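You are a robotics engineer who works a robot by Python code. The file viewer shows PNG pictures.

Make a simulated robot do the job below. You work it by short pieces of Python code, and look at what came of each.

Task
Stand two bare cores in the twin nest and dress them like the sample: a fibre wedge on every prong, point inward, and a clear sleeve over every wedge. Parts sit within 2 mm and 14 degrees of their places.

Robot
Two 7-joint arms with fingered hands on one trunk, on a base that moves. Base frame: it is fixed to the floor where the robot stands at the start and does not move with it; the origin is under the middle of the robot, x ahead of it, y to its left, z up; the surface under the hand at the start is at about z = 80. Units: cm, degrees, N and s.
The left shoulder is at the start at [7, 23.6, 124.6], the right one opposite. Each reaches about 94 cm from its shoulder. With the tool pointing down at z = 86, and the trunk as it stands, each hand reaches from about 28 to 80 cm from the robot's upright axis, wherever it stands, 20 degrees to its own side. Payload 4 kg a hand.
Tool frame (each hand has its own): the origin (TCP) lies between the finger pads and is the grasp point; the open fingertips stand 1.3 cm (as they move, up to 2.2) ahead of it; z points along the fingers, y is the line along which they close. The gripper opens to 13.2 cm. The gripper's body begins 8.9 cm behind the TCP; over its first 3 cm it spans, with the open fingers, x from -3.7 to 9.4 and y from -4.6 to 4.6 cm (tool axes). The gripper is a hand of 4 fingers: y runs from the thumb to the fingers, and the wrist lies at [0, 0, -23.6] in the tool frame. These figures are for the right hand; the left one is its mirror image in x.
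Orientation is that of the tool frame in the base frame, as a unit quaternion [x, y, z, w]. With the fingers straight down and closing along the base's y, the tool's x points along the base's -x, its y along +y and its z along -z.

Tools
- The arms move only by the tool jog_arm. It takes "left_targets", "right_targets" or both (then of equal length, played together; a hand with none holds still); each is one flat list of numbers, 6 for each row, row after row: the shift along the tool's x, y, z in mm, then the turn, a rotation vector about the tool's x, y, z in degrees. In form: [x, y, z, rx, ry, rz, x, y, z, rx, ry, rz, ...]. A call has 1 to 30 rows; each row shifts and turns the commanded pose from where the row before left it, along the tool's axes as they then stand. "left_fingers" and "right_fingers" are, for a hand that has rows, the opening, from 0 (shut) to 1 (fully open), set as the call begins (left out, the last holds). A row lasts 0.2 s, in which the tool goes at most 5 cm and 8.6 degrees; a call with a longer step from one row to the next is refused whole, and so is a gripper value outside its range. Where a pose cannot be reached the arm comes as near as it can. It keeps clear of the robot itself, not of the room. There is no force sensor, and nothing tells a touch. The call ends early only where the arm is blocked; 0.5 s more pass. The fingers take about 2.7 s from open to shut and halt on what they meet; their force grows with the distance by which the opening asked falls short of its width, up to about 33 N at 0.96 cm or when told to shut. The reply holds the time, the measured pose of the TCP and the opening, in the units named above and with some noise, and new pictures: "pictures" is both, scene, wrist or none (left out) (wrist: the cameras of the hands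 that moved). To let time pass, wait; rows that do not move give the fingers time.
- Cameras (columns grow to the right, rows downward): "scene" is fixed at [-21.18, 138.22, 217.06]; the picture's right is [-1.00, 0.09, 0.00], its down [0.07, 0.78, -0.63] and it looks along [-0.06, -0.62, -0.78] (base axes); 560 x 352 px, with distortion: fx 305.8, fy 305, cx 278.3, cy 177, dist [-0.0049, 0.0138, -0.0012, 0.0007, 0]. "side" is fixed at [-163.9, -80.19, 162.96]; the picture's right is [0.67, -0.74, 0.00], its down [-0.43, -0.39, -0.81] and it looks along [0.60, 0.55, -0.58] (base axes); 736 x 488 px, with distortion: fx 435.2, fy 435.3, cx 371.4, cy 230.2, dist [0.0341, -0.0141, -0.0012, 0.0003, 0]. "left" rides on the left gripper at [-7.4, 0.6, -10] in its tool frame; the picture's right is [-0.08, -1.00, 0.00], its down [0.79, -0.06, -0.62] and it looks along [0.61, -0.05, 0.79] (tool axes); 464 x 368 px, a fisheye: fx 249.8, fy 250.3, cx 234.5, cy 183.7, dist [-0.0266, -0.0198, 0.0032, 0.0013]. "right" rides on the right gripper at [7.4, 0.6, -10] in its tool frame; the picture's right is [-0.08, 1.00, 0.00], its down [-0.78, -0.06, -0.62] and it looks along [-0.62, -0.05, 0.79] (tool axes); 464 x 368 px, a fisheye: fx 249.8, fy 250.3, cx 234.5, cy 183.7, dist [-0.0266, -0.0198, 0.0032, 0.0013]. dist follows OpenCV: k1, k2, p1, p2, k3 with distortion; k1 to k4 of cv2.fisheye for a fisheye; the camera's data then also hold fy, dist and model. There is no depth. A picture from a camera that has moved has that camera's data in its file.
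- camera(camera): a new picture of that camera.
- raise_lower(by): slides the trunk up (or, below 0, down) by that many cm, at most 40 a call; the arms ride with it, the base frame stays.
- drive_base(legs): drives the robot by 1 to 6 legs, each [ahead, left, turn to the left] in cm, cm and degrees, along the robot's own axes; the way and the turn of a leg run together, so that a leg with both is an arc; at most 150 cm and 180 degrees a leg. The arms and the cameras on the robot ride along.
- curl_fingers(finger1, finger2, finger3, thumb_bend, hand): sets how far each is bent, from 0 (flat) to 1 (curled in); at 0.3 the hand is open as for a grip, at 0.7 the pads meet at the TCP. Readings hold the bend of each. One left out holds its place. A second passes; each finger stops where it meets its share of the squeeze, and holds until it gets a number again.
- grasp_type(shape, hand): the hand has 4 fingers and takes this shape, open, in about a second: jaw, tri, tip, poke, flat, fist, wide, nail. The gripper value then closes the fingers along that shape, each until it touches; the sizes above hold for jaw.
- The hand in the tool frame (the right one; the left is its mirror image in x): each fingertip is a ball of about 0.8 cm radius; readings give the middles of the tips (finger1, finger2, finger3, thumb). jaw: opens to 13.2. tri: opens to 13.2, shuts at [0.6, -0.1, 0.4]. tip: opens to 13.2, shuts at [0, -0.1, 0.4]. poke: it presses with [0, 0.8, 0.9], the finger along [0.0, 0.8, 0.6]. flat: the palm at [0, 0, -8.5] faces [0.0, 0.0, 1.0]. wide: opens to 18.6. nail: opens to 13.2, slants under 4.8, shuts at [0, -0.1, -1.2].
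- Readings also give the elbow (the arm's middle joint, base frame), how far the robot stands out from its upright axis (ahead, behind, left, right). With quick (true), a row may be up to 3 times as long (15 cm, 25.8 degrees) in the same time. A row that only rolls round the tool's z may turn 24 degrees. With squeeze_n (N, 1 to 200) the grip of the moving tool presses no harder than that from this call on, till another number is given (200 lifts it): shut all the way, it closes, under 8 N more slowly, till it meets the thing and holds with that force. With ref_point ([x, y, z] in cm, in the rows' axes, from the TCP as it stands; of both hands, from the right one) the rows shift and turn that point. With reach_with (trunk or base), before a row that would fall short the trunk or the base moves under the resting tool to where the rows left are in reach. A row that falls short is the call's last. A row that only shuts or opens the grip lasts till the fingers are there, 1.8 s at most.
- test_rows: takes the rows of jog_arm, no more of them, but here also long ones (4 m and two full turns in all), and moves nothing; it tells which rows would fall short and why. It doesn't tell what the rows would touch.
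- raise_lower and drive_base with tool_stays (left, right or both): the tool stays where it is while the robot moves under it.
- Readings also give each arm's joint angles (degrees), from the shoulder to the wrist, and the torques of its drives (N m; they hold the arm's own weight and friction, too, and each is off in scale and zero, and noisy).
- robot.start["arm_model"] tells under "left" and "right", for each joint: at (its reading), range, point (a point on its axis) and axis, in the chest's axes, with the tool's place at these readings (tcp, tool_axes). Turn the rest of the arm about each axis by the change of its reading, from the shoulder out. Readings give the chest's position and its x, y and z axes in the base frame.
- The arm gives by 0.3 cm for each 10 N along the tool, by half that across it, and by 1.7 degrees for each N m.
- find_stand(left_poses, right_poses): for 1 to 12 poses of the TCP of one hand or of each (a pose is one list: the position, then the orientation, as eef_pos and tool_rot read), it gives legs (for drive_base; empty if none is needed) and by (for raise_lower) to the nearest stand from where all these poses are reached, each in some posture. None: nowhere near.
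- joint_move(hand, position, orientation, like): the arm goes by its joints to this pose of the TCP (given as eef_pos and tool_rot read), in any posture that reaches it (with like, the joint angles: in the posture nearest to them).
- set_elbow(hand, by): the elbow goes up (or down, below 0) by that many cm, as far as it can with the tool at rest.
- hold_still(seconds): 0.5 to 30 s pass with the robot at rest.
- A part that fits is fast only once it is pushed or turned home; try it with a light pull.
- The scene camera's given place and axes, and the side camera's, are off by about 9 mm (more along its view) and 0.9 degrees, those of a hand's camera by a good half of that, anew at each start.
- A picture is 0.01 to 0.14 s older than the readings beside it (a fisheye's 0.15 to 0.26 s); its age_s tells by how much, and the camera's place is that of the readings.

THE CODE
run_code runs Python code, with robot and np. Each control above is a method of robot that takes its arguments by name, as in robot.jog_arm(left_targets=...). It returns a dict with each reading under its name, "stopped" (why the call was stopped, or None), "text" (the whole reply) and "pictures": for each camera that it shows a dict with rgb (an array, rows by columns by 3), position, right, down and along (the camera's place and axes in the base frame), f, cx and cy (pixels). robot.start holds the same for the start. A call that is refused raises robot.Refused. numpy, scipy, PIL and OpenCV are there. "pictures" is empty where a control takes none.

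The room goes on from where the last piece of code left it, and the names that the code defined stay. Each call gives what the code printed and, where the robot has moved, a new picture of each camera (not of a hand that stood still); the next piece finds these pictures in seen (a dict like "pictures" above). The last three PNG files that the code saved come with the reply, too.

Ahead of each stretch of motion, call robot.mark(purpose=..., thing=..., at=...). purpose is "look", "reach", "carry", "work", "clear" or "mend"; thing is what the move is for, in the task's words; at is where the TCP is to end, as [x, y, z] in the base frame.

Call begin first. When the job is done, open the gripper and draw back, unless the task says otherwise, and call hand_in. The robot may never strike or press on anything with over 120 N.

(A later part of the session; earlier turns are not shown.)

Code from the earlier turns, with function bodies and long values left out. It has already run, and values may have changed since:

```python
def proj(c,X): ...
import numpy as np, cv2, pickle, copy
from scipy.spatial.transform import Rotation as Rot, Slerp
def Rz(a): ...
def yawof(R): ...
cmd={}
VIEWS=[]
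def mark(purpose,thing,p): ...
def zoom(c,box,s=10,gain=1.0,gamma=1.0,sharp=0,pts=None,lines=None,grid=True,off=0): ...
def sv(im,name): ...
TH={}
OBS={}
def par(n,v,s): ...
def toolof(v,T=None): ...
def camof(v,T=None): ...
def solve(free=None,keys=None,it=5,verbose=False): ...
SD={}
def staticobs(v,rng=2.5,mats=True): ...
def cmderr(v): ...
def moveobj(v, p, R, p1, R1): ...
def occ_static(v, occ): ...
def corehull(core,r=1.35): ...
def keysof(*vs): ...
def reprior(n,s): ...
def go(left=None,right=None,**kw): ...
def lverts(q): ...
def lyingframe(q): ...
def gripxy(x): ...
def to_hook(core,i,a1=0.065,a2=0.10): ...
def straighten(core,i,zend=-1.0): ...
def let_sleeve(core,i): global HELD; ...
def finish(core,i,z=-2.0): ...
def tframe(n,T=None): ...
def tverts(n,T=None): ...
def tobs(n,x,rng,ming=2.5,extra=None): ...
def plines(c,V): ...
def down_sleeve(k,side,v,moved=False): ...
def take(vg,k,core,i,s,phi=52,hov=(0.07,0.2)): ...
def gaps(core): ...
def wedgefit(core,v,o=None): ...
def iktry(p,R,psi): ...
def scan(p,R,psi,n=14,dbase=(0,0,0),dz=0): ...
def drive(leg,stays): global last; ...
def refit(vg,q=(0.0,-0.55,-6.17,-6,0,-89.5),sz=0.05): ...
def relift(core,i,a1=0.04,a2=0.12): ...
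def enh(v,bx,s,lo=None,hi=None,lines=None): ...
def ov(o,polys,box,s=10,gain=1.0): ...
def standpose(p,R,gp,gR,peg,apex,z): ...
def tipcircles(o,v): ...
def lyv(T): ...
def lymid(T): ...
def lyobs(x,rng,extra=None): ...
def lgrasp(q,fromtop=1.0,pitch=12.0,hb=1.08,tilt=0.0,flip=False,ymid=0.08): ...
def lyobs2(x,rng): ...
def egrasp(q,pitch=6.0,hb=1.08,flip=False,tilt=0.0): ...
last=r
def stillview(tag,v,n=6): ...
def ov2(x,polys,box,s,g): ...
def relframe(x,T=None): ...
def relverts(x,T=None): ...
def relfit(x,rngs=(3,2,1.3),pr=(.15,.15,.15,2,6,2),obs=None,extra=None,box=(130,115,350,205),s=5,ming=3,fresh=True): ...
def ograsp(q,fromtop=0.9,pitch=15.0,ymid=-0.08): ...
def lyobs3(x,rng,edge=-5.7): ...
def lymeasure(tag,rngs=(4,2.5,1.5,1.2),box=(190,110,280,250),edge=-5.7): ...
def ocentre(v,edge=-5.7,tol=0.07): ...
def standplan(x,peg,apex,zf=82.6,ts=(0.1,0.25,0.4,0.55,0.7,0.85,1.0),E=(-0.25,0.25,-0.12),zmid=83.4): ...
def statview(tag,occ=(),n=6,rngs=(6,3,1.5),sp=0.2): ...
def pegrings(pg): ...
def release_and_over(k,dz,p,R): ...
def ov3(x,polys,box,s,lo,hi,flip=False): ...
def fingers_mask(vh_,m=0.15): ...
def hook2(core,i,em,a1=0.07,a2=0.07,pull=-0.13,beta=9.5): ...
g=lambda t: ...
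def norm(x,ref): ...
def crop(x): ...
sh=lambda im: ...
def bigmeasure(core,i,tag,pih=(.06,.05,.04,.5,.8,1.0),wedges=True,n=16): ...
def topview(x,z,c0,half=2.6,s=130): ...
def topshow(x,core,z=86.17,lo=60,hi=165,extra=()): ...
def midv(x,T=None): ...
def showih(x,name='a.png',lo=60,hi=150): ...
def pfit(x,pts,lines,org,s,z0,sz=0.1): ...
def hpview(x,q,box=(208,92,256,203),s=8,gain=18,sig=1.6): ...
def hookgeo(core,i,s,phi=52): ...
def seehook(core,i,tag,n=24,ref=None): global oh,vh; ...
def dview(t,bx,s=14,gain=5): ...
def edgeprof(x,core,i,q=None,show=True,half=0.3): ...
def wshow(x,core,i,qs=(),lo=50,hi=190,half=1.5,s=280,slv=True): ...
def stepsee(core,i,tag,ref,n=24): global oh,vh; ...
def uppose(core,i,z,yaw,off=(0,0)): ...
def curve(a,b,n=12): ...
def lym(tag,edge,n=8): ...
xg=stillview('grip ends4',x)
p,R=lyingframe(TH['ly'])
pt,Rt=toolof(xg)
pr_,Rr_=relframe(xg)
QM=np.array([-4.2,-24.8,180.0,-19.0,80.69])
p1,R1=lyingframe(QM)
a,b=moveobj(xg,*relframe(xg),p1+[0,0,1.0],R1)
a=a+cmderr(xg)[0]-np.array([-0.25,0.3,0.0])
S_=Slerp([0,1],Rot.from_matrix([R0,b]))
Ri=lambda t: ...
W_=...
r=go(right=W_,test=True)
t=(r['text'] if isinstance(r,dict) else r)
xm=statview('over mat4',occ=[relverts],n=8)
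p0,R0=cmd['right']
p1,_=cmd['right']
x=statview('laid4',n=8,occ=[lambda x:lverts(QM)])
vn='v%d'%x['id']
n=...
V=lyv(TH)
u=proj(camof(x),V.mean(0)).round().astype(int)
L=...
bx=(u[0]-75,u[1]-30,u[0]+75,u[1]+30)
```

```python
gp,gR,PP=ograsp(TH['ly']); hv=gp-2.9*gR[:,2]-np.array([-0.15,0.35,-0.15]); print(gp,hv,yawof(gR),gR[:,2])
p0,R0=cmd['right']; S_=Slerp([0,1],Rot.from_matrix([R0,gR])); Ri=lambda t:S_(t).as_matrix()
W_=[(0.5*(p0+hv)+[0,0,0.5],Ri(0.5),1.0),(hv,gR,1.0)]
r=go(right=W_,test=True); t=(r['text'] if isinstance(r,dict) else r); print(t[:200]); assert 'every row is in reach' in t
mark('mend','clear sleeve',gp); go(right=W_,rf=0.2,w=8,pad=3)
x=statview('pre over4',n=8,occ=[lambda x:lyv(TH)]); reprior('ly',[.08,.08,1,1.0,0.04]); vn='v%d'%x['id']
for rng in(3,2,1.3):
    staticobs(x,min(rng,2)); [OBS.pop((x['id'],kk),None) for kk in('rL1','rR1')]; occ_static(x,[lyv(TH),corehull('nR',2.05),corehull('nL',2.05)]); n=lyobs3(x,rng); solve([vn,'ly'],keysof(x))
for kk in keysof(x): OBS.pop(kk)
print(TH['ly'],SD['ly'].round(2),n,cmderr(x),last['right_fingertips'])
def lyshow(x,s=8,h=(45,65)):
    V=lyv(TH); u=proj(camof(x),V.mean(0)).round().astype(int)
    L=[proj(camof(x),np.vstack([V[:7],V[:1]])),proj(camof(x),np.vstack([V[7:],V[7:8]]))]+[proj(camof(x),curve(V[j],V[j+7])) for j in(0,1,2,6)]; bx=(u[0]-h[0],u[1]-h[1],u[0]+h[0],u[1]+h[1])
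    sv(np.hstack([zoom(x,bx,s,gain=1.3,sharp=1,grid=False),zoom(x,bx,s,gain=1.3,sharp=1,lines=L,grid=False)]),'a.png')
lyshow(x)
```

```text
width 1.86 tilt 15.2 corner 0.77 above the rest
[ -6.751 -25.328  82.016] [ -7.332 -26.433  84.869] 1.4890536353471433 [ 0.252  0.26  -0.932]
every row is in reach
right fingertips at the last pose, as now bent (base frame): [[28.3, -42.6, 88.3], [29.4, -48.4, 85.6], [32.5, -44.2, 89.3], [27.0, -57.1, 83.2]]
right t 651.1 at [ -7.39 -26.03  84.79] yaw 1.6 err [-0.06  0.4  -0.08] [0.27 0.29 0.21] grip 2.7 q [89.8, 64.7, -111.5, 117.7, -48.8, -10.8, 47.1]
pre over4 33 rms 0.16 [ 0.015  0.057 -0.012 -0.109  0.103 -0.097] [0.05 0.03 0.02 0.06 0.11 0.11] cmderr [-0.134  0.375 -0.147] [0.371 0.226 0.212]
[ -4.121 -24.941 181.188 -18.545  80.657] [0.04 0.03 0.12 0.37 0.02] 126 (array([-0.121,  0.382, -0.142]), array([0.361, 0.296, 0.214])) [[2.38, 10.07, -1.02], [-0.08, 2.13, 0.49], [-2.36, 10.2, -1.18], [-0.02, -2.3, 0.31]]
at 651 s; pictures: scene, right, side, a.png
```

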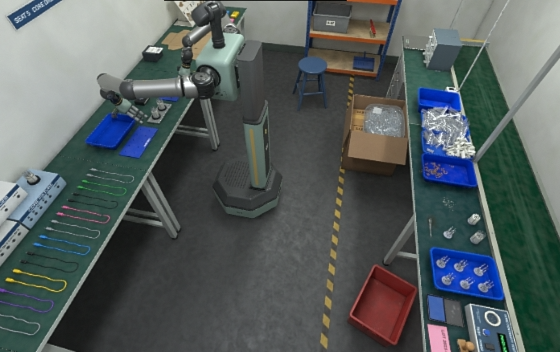

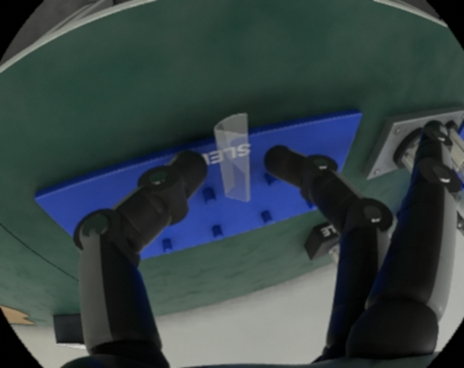

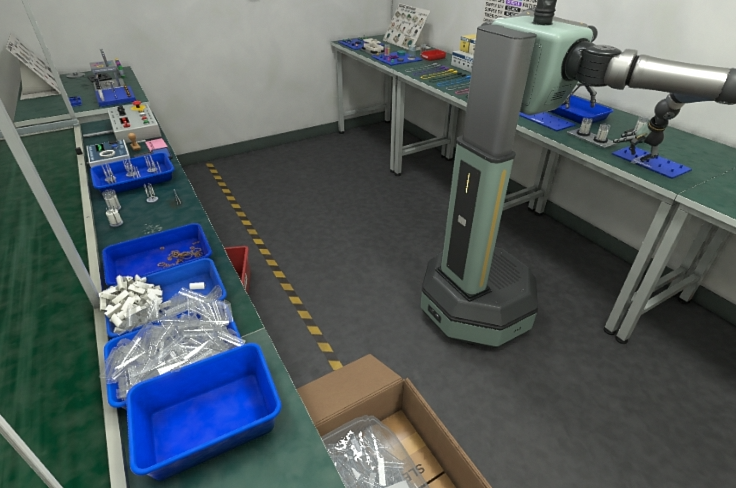

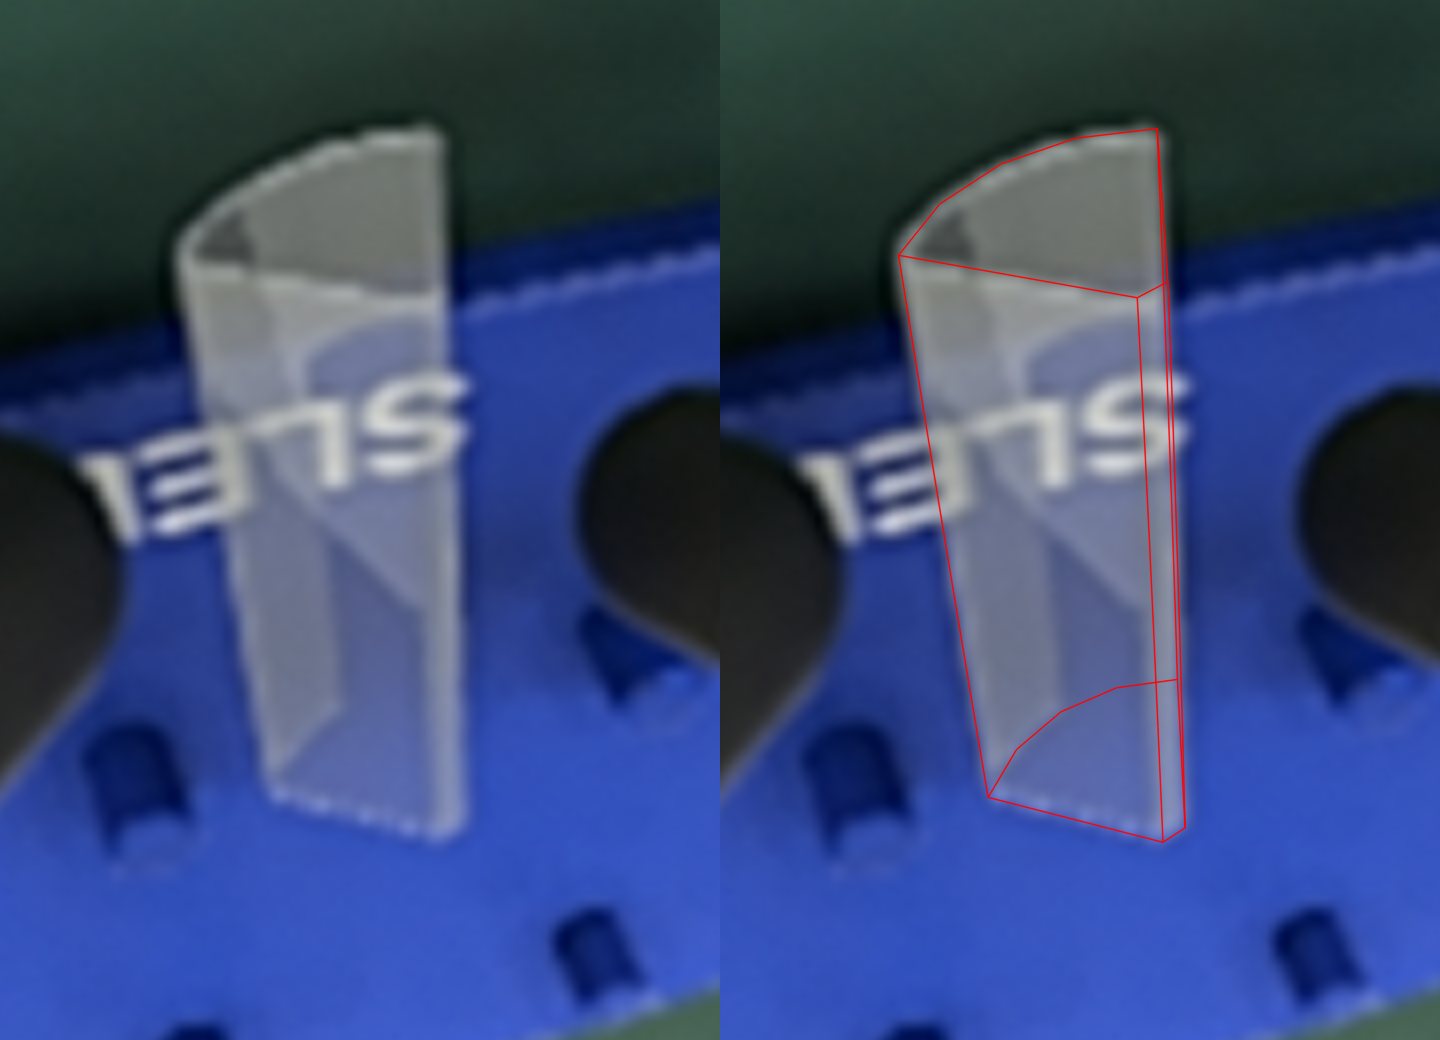

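```python
print('earlier',ograsp(np.array([-4.228,-24.677,180.712,-18.061,80.675]))[0],cmderr(VIEWS[430]),cmderr(VIEWS[428]),cmderr(VIEWS[427]))
gp,gR,PP=ograsp(TH['ly']); a,b=moveobj(x,*toolof(x),gp,gR); a=a+0.06*gR[:,2]; print(gp,a)
mark('mend','clear sleeve',gp); go(right=[(a-1.0*gR[:,2],b,0.9),(a,b,0.45)],ease=False,pad=2)
v=lymeasure('at over4',box=(170,110,300,250))
pt,Rt=toolof(v); dl=(PP-pt)@Rt-[0.02,-0.08,0.42]; ax=Rt.T@Rz(TH['ly'][2])[:,0]; pe=np.cross(ax,[0,1,0.]); pe*=np.sign(pe[2]); print('off: square %.3f pinch %.3f along %.3f'%(dl@pe,dl[1],dl@ax),last['right_joint torques'],[(pt+Rt@np.array(t_)).round(2) for t_ in np.array(last['right_fingertips'])[[1,3]]])
```

```text
width 1.86 tilt 17.1 corner 0.72 above the rest
earlier [ -6.767 -25.093  82.088] (array([-0.316,  0.176,  0.119]), array([0.216, 0.246, 0.138])) (array([-0.369,  0.243, -0.029]), array([0.429, 0.133, 0.137])) (array([-0.23 ,  0.306, -0.149]), array([0.187, 0.07 , 0.384]))
   width 1.86 tilt 16.6 corner 0.73 above the rest
[ -6.657 -25.373  82.071] [ -6.521 -25.738  82.158]
right t 652.8 at [ -6.62 -25.41  82.13] yaw 1.3 err [-0.1   0.32 -0.03] [0.28 0.38 0.34] grip 2.69 q [86.0, 62.6, -111.9, 114.2, -44.5, -11.4, 45.1]
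at over4 158 rms 0.25 [-0.164 -0.005 -0.025 -0.033  0.152 -0.096] [0.01 0.   0.01 0.04 0.07 0.05] cmderr [-0.17   0.307  0.005] [0.306 0.437 0.296]
off: square 0.104 pinch 0.029 along -0.036 [22.08, 1.04, 8.64, 1.36, 1.3, -0.04, 0.09] [array([ -6.53, -23.26,  82.33]), array([ -6.55, -27.55,  81.23])]
at 653 s; pictures: scene, right, side, a.png
```

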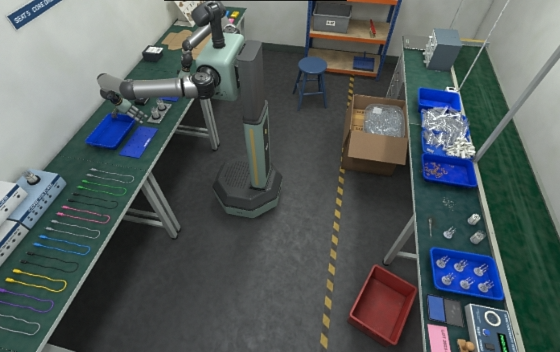

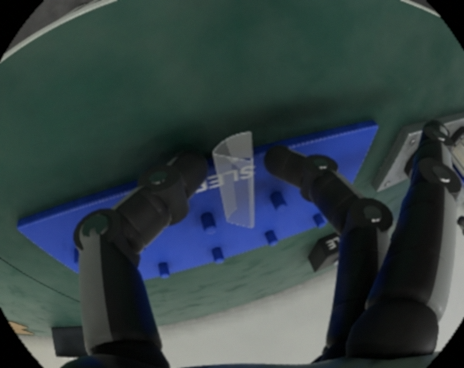

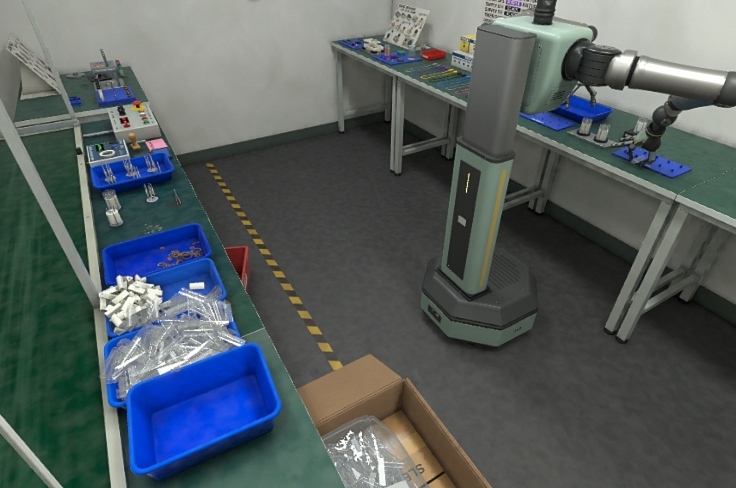

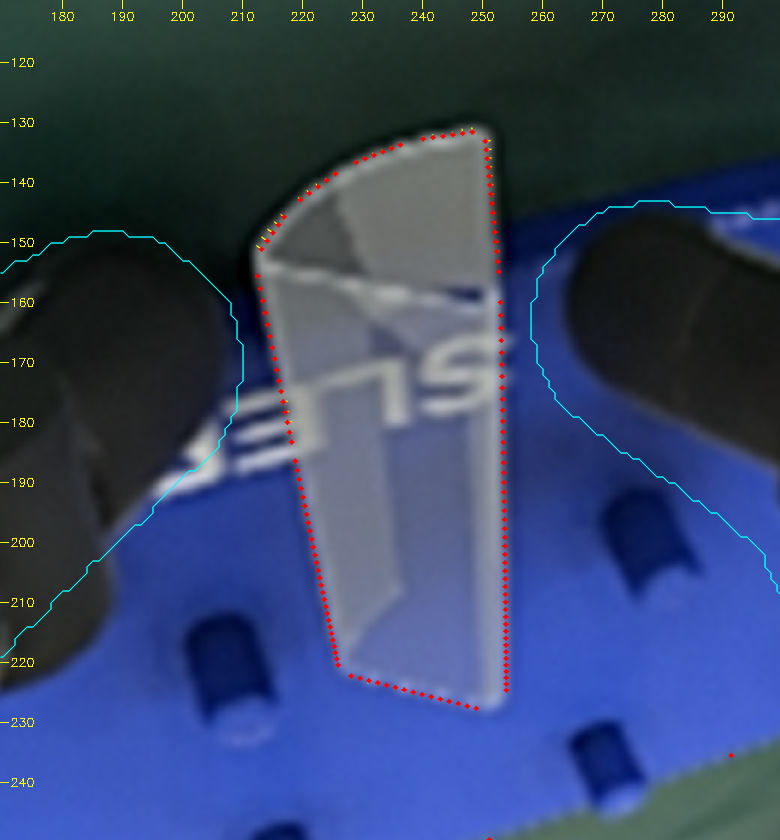

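```python
p0,R0=cmd['right']; go(right=[(p0+Rt@(pe*0.125),R0,0.3)],ease=False,pad=2); v=lymeasure('at over4 b',box=(170,110,300,250))
pt,Rt=toolof(v); dl=(PP-pt)@Rt-[0.02,-0.08,0.42]; print('off: square %.3f pinch %.3f along %.3f'%(dl@pe,dl[1],dl@ax),last['right_joint torques'],last['right_fingertips'],VIEWS[430]['read']['right_fingertips'])
sv(np.hstack([zoom(y,(180,115,290,240),6,gain=1.4,sharp=1) for y in(v,VIEWS[430])]),'b.png')
```

```text
right t 653.5 at [ -6.52 -25.63  82.36] yaw 1.4 err [-0.    0.07  0.32] [0.16 0.35 0.44] grip 2.51 q [86.0, 62.6, -111.9, 114.0, -44.6, -11.4, 45.0]
at over4 b 159 rms 0.27 [-0.018 -0.081  0.082  0.046  0.121 -0.082] [0.01 0.   0.01 0.04 0.07 0.05] cmderr [-0.168  0.17   0.127] [0.217 0.399 0.312]
off: square 0.135 pinch 0.127 along -0.036 [21.12, -0.11, 8.09, 0.53, 1.52, -0.18, 0.05] [[2.38, 10.07, -1.02], [-0.08, 2.13, 0.49], [-2.36, 10.2, -1.18], [0.07, -2.18, 0.39]] [[2.31, 10.21, -1.17], [0.05, 2.04, 0.49], [-2.32, 10.16, -1.1], [0.03, -2.22, 0.36]]
at 654 s; pictures: scene, side, a.png, b.png
```

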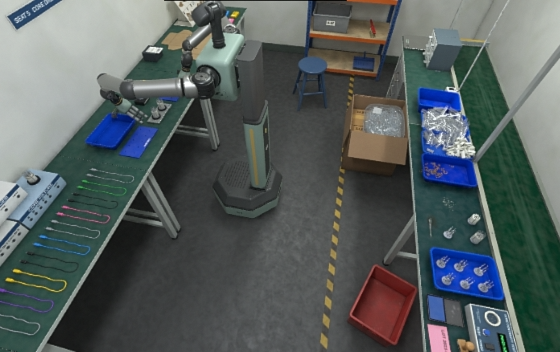

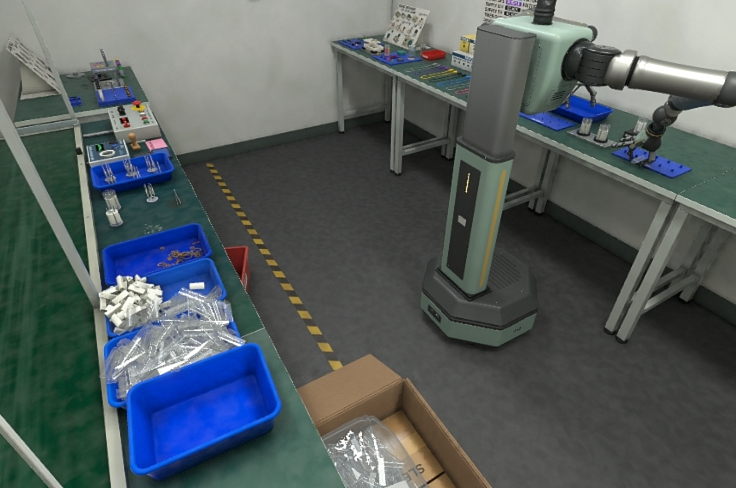

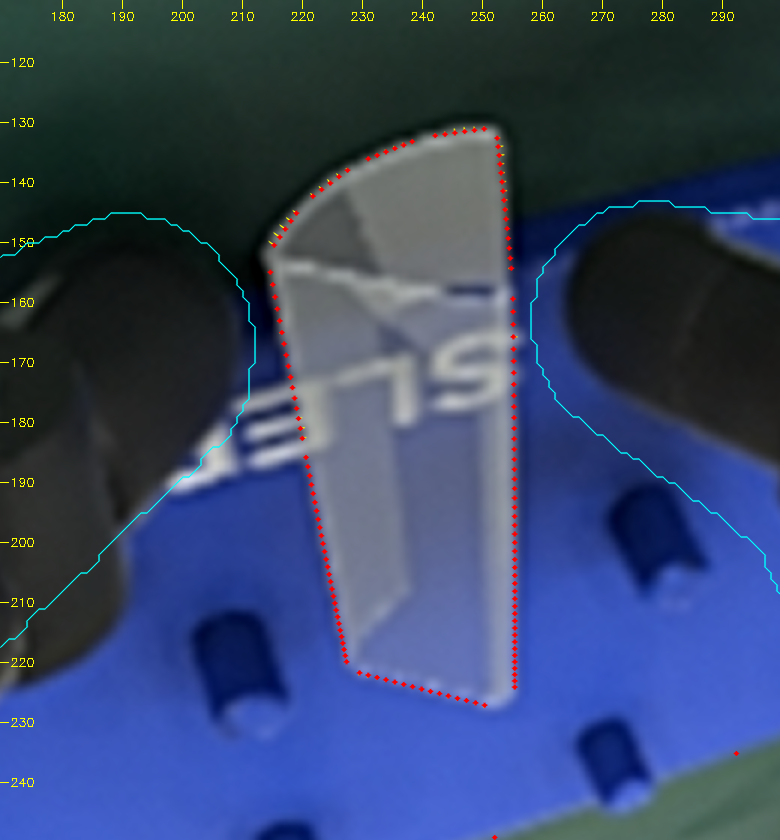

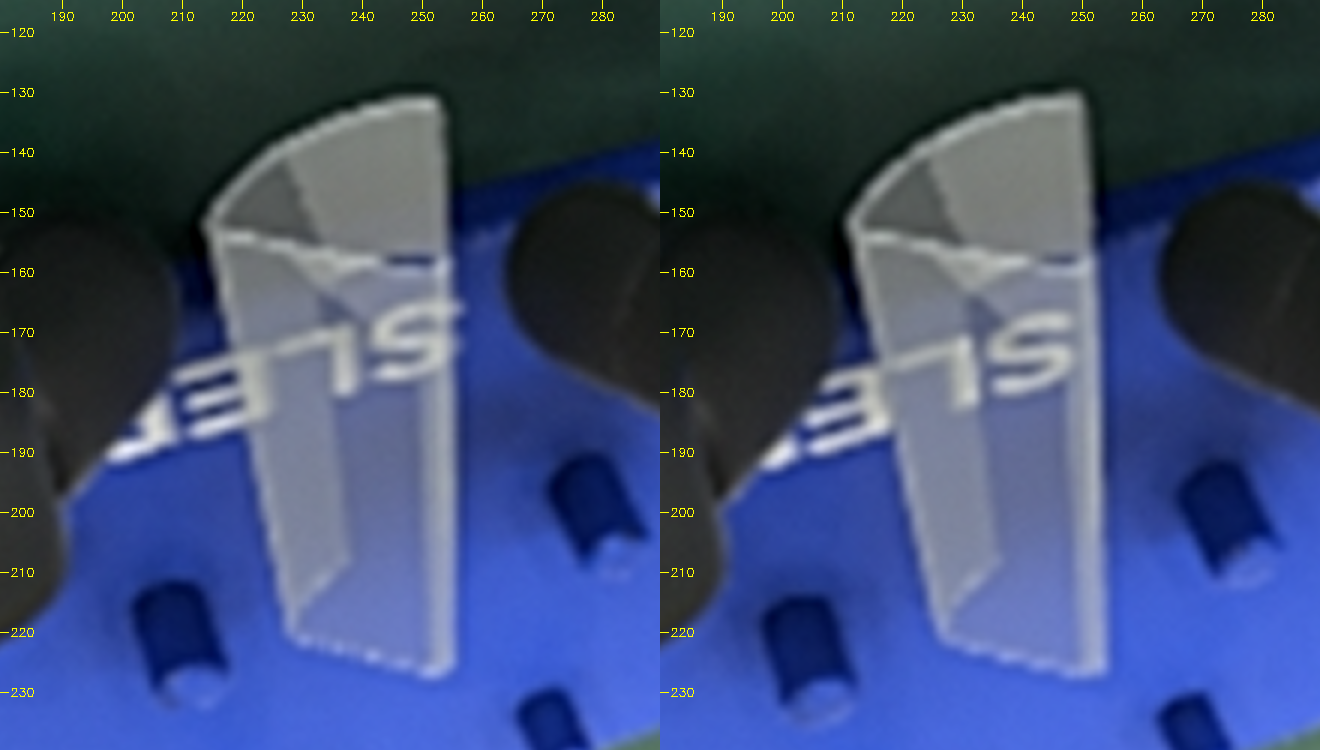

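```python
mark('mend','clear sleeve',cmd['right'][0])
go(right=[cmd['right']],rf=0.0,squeeze_n=2,pad=3); print(last['right_grip_width'],last['right_fingertips'],last['right_joint torques'],VIEWS[431]['read']['right_fingertips'])
xg=stillview('grip over4',v); p,R=lyingframe(TH['ly']); pt,Rt=toolof(xg); REL=((p-pt)@Rt+[0,-0.1,0],Rt.T@R)
relfit(xg,rngs=(4,3,2,1.3),pr=(.1,.25,.12,4,3,3),box=(190,110,280,245),s=6); print(relframe(xg))
sv(np.hstack([zoom(y,(180,115,290,240),6,gain=1.4,sharp=1) for y in(xg,VIEWS[431])]),'b.png')
```

```text
right t 655.3 at [ -6.68 -25.59  82.15] yaw 1.3 err [-0.16  0.11  0.11] [0.17 0.37 0.33] grip 1.43 q [85.9, 62.5, -112.0, 114.0, -44.4, -11.3, 44.9]
1.43 [[2.29, 9.5, -0.53], [0.03, 1.54, 0.57], [-2.29, 9.61, -0.62], [-0.02, -1.84, 0.36]] [22.17, 0.64, 9.06, 0.92, 1.95, -0.14, 0.03] [[2.31, 9.89, -0.89], [-0.07, 1.61, 0.44], [-2.27, 9.55, -0.7], [-0.04, -1.74, 0.24]]
rel [-0.08  0.12 -0.16 -0.42 -3.01 -0.94] [0.02 0.   0.03 0.34 0.21 0.08] 118 rms 0.18
(array([ -0.739, -24.9  ,  81.844]), array([[-0.06 , -0.004, -0.998],
       [ 0.314,  0.949, -0.023],
       [ 0.948, -0.315, -0.055]]))
at 655 s; pictures: scene, right, side, g.png, b.png
```

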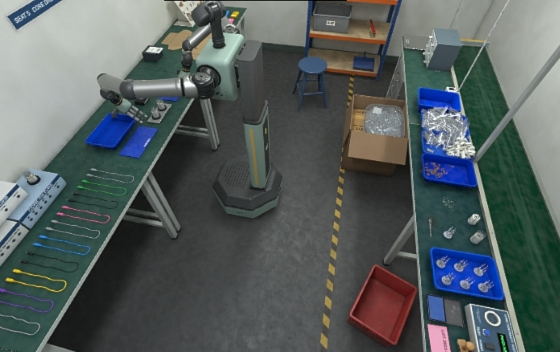

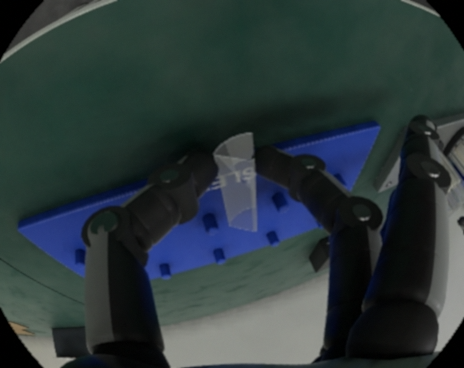

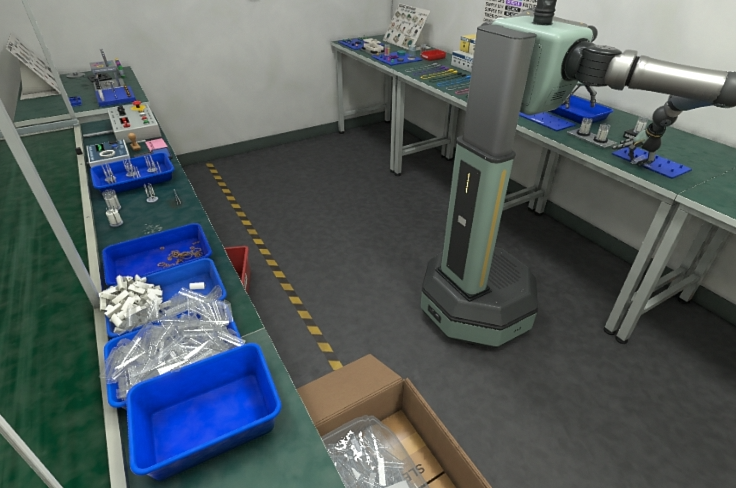

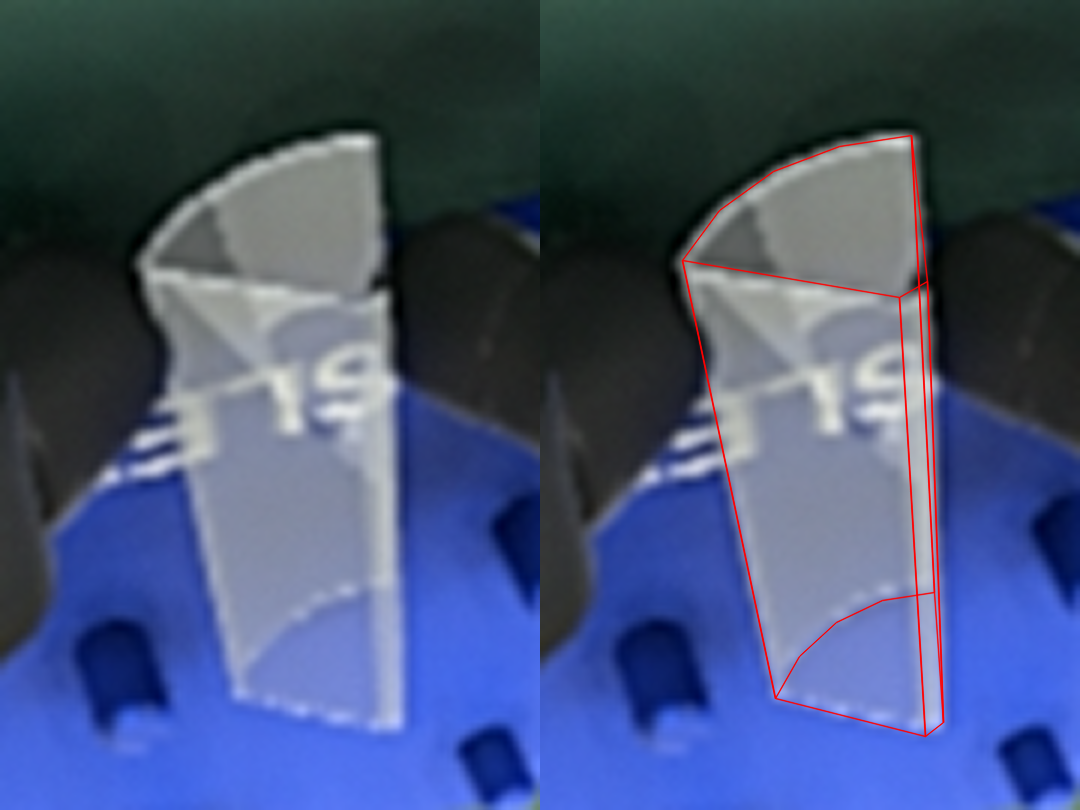

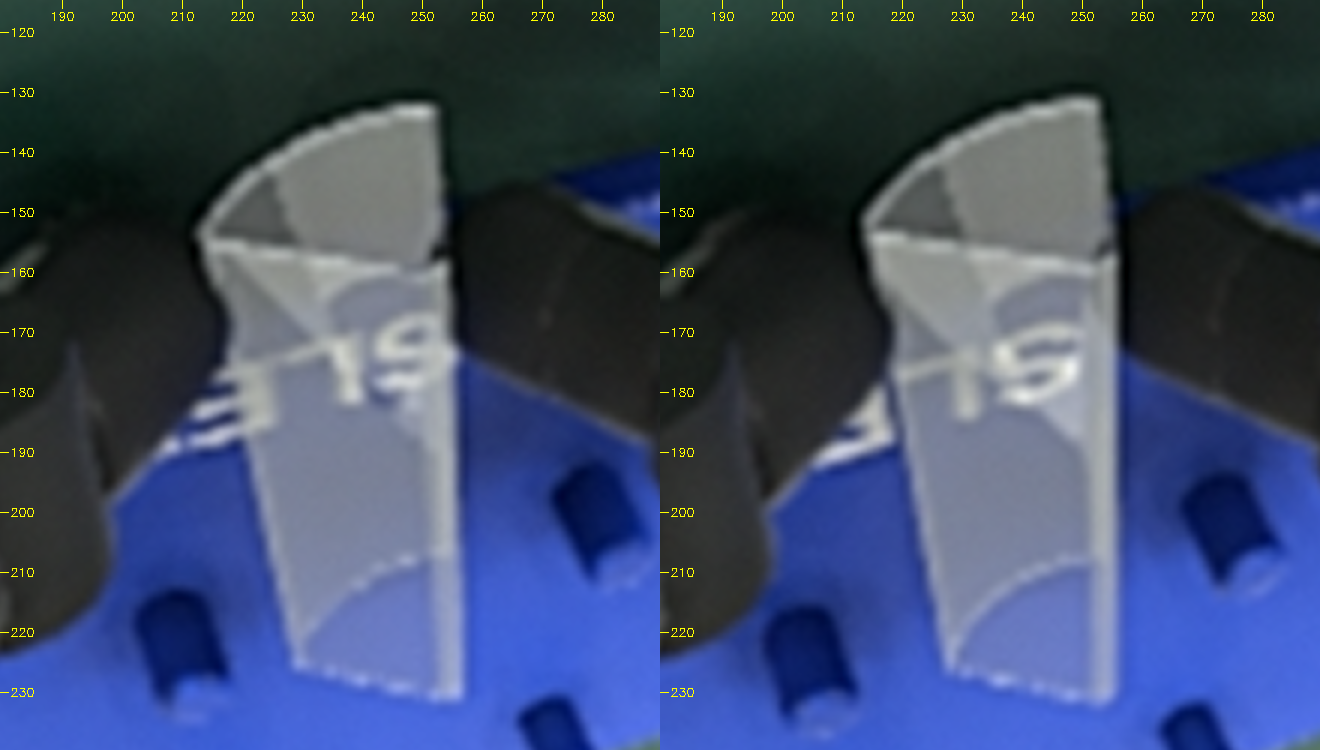

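```python
PEG=np.array([-1.18,-27.29]); SP=standplan(xg,PEG,300,zf=82.7,zmid=83.7,E=tuple(cmderr(VIEWS[434])[0])); print(cmderr(VIEWS[434])[0],SP[-1][0],yawof(SP[-1][1]),SP[-1][1][:,2])
p0,R0=cmd['right']; W_=[(p0+[0,0,0.9],R0,0.5)]+[(a,b,1.0) for a,b in SP]
for a,b,_ in W_:
    pt_,Rt_=toolof(xg); D=b@R0.T; V=(relverts(xg)-pt_)@D.T+a+cmderr(xg)[0]; print(a.round(2),'low %.2f'%V[:,2].min(),V[:7].mean(0).round(2),'spare',[round((a+b@np.array(f))[2]-0.9,1) for f in((2.3,9.6,-0.6),(-2.3,9.6,-0.6))])
r=go(right=W_,test=True); t=(r['text'] if isinstance(r,dict) else r); print(t[:300])
```

```text
[-0.305  0.427 -0.218] [ -1.18  -28.542  88.854] -94.56967419722066 [ 0.074  0.974 -0.213]
[ -6.52 -25.7   82.94] low 81.45 [ -0.73 -24.97  82.55] spare [np.float64(84.7), np.float64(85.9)]
[ -6.49 -25.43  84.14] low 82.30 [ -0.79 -25.22  82.97] spare [np.float64(87.1), np.float64(87.6)]
[ -6.14 -25.21  85.74] low 82.74 [ -0.87 -25.59  83.37] spare [np.float64(90.1), np.float64(89.5)]
[ -5.47 -25.27  87.15] low 83.06 [ -0.94 -25.95  83.63] spare [np.float64(92.3), np.float64(90.6)]
[ -4.55 -25.64  88.26] low 83.28 [ -1.   -26.32  83.74] spare [np.float64(93.5), np.float64(90.7)]
[ -3.45 -26.34  88.98] low 83.37 [ -1.05 -26.69  83.7 ] spare [np.float64(93.5), np.float64(89.9)]
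[ -2.29 -27.32  89.24] low 83.33 [ -1.08 -27.07  83.52] spare [np.float64(92.4), np.float64(88.2)]
[ -1.18 -28.54  88.85] low 83.05 [ -1.1  -27.45  83.05] spare [np.float64(90.1), np.float64(85.6)]
every row is in reach
right fingertips at the last pose, as now bent (base frame): [[42.2, -60.2, 90.9], [35.0, -56.6, 88.6], [41.8, -61.1, 86.4], [31.8, -55.5, 88.8]]
at 655 s; pictures: scene, side
```

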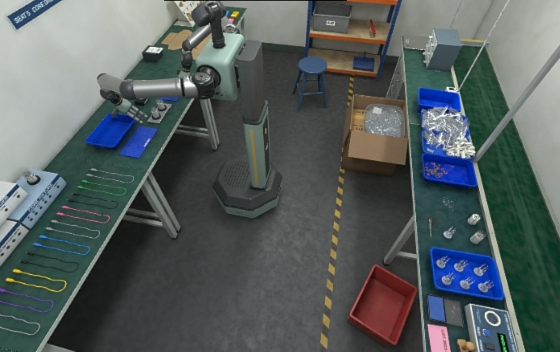

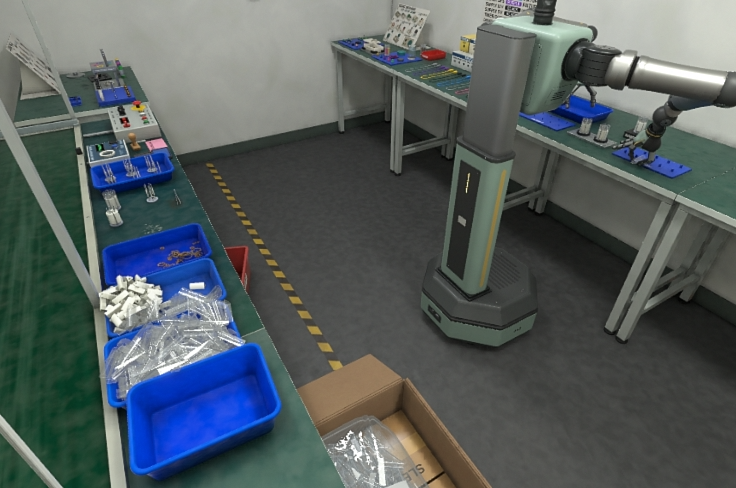

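```python
mark('mend','clear sleeve',SP[-1][0]-[0,0,1.9]); go(right=W_,w=5,pad=3); assert last['right_grip_width']>0.9
xs=statview('over peg4',occ=[relverts],n=8); relfit(xs,rngs=(4,3,2,1.3),pr=(.1,.15,.15,3,4,3),box=(190,110,280,245),s=6,fresh=False); p,R=relframe(xs); print(p,R.round(3),'peg',PEG)
V=relverts(xs); sv(ov(xs,[V[:7],V[7:]]+pegrings(PEG),(200,185,275,260),10,1.5),'a.png')
```

```text
right t 662.2 at [ -1.24 -28.22  88.58] yaw -94.1 err [-0.06  0.32 -0.27] [ 0.41 -0.02  0.51] grip 1.41 q [57.0, 55.9, -81.1, 62.4, -45.7, 69.7, 110.5]
over peg4 95 rms 0.14 [-0.166  0.085  0.064 -0.149 -0.013 -0.071] [0.02 0.04 0.04 0.05 0.11 0.03] cmderr [-0.144  0.418 -0.227] [ 0.144 -0.065  0.291]
rel [-0.02  0.1  -0.17  0.87 -2.02 -0.38] [0.02 0.   0.03 0.36 0.22 0.08] 107 rms 0.23
[ -1.055 -27.344  82.747] [[ 0.525  0.851  0.016]
 [-0.851  0.525 -0.013]
 [-0.02  -0.007  1.   ]] peg [ -1.18 -27.29]
at 663 s; pictures: scene, right, side, g.png, a.png
```

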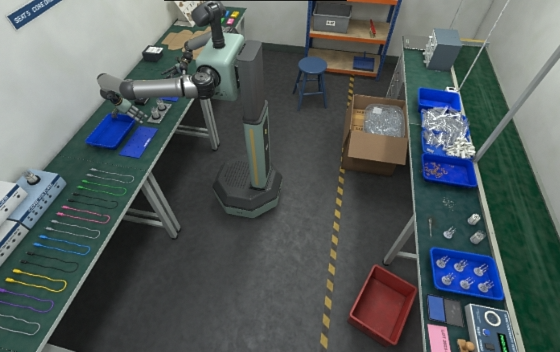

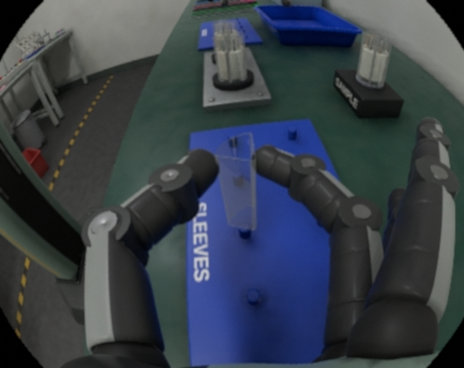

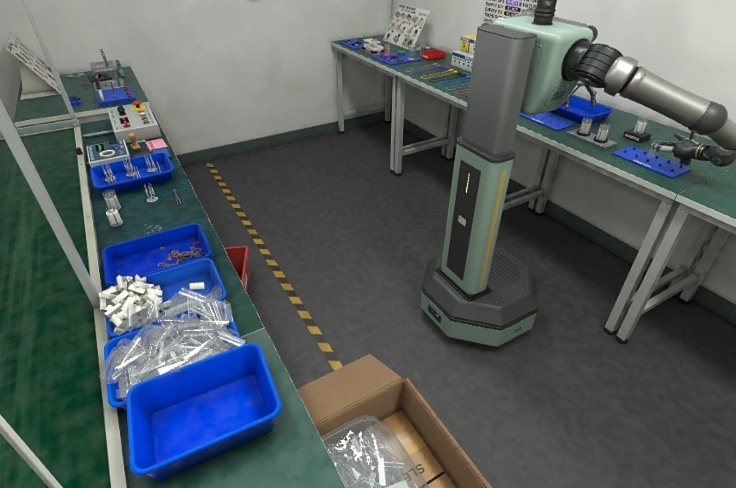

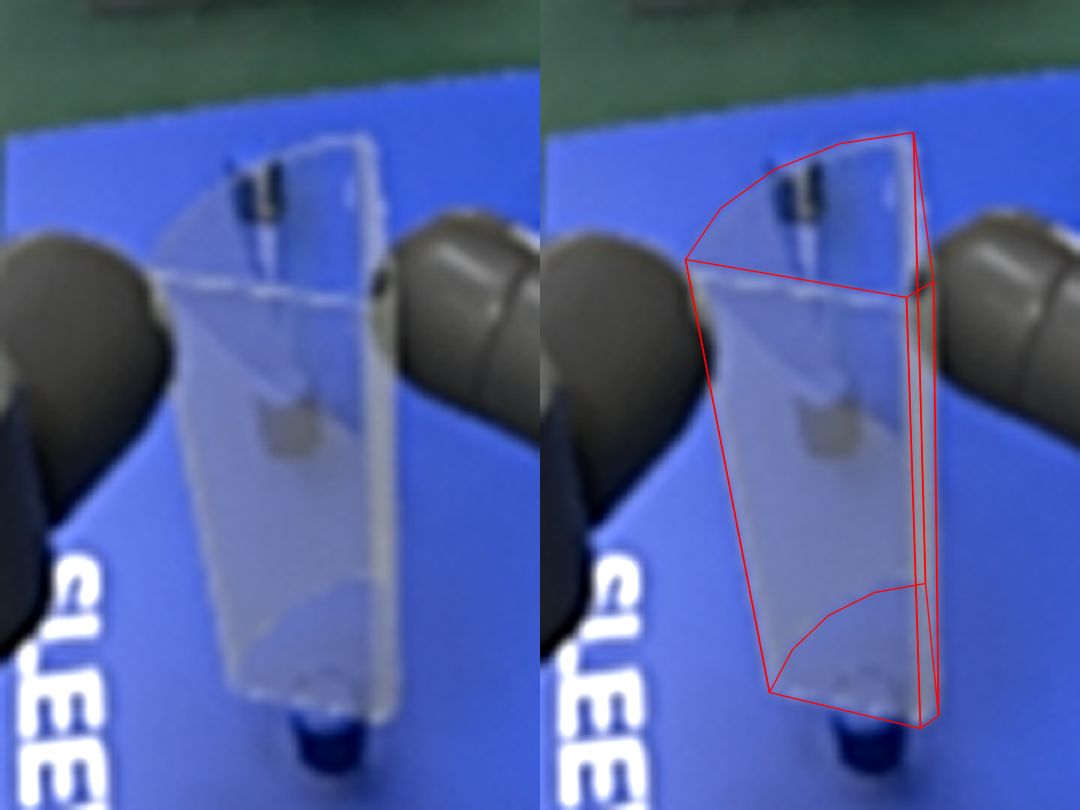

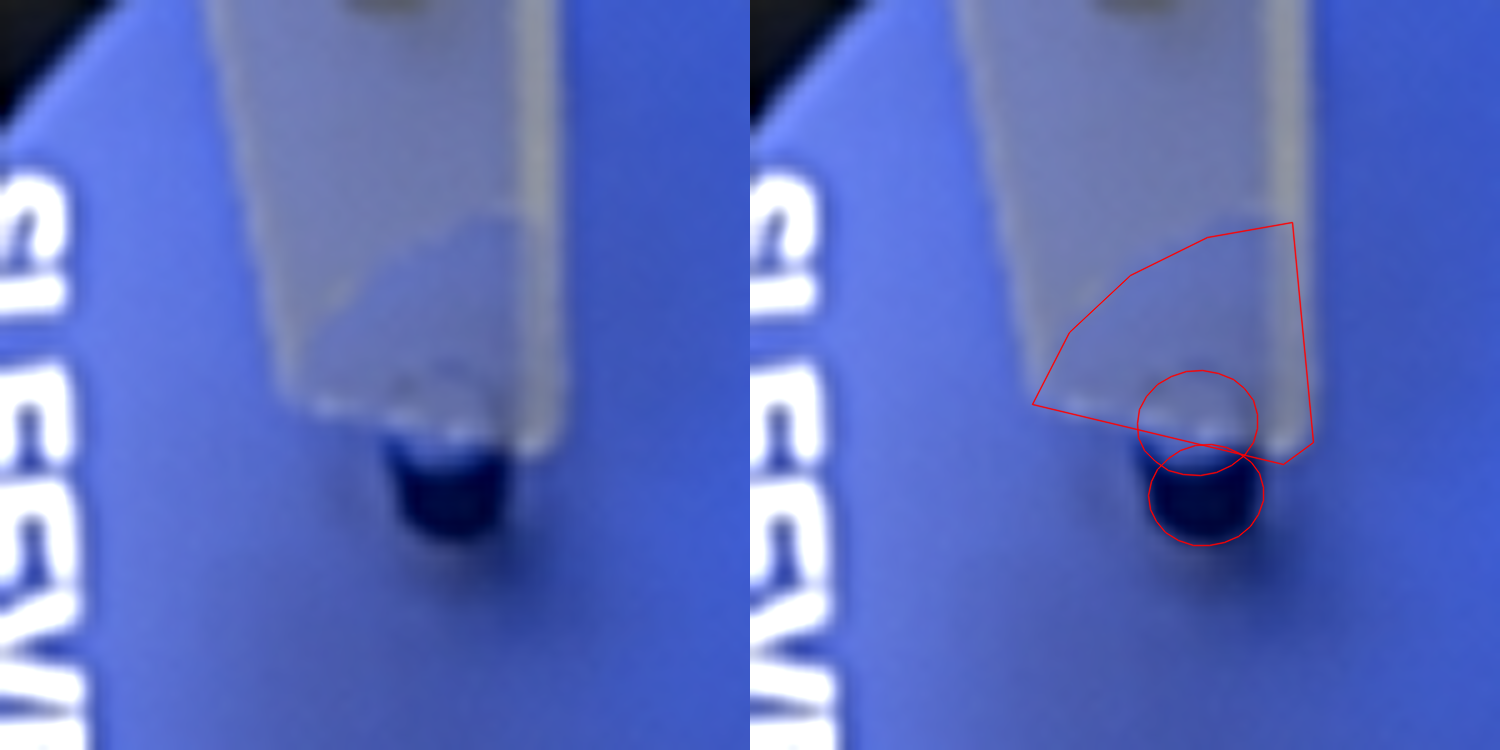

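```python
R1=Rz(301.7); f1=np.r_[PEG+0.1*R1[:2,0],80.95]; a,b=moveobj(xs,p,R,f1,R1)
mark('mend','clear sleeve',a); go(right=[(a+[0,0,1.1],b,0.4),(a,b,0.4)],ease=False,pad=2)
xs=statview('on peg4',occ=[relverts],n=8); relfit(xs,rngs=(2,1.3),pr=(.04,.05,.05,1,1,1),box=(190,110,280,245),s=6,fresh=False); p,R=relframe(xs); print(p,R.round(3),'peg',PEG,last['right_joint torques'])
V=relverts(xs); sv(ov(xs,[V[:7],V[7:]]+pegrings(PEG),(200,185,275,260),10,1.5),'a.png')
```

```text
right t 664.1 at [ -1.52 -28.21  87.1 ] yaw -94.0 err [-0.18  0.29  0.04] [0.52 0.37 0.53] grip 1.41 q [56.2, 54.9, -82.2, 60.7, -44.7, 69.9, 108.9]
on peg4 94 rms 0.15 [-0.135  0.02   0.113 -0.039 -0.016 -0.012] [0.02 0.04 0.03 0.05 0.11 0.03] cmderr [-0.308  0.353 -0.1  ] [0.276 0.327 0.291]
rel [-0.01  0.12 -0.18  0.98 -1.9  -1.06] [0.02 0.   0.02 0.34 0.18 0.08] 113 rms 0.19
[ -1.269 -27.43   81.09 ] [[ 0.529  0.848 -0.004]
 [-0.848  0.529 -0.004]
 [-0.001  0.006  1.   ]] peg [ -1.18 -27.29] [24.81, 7.01, 7.63, 1.04, 0.61, 0.98, 0.03]
at 664 s; pictures: scene, right, side, g.png, a.png
```

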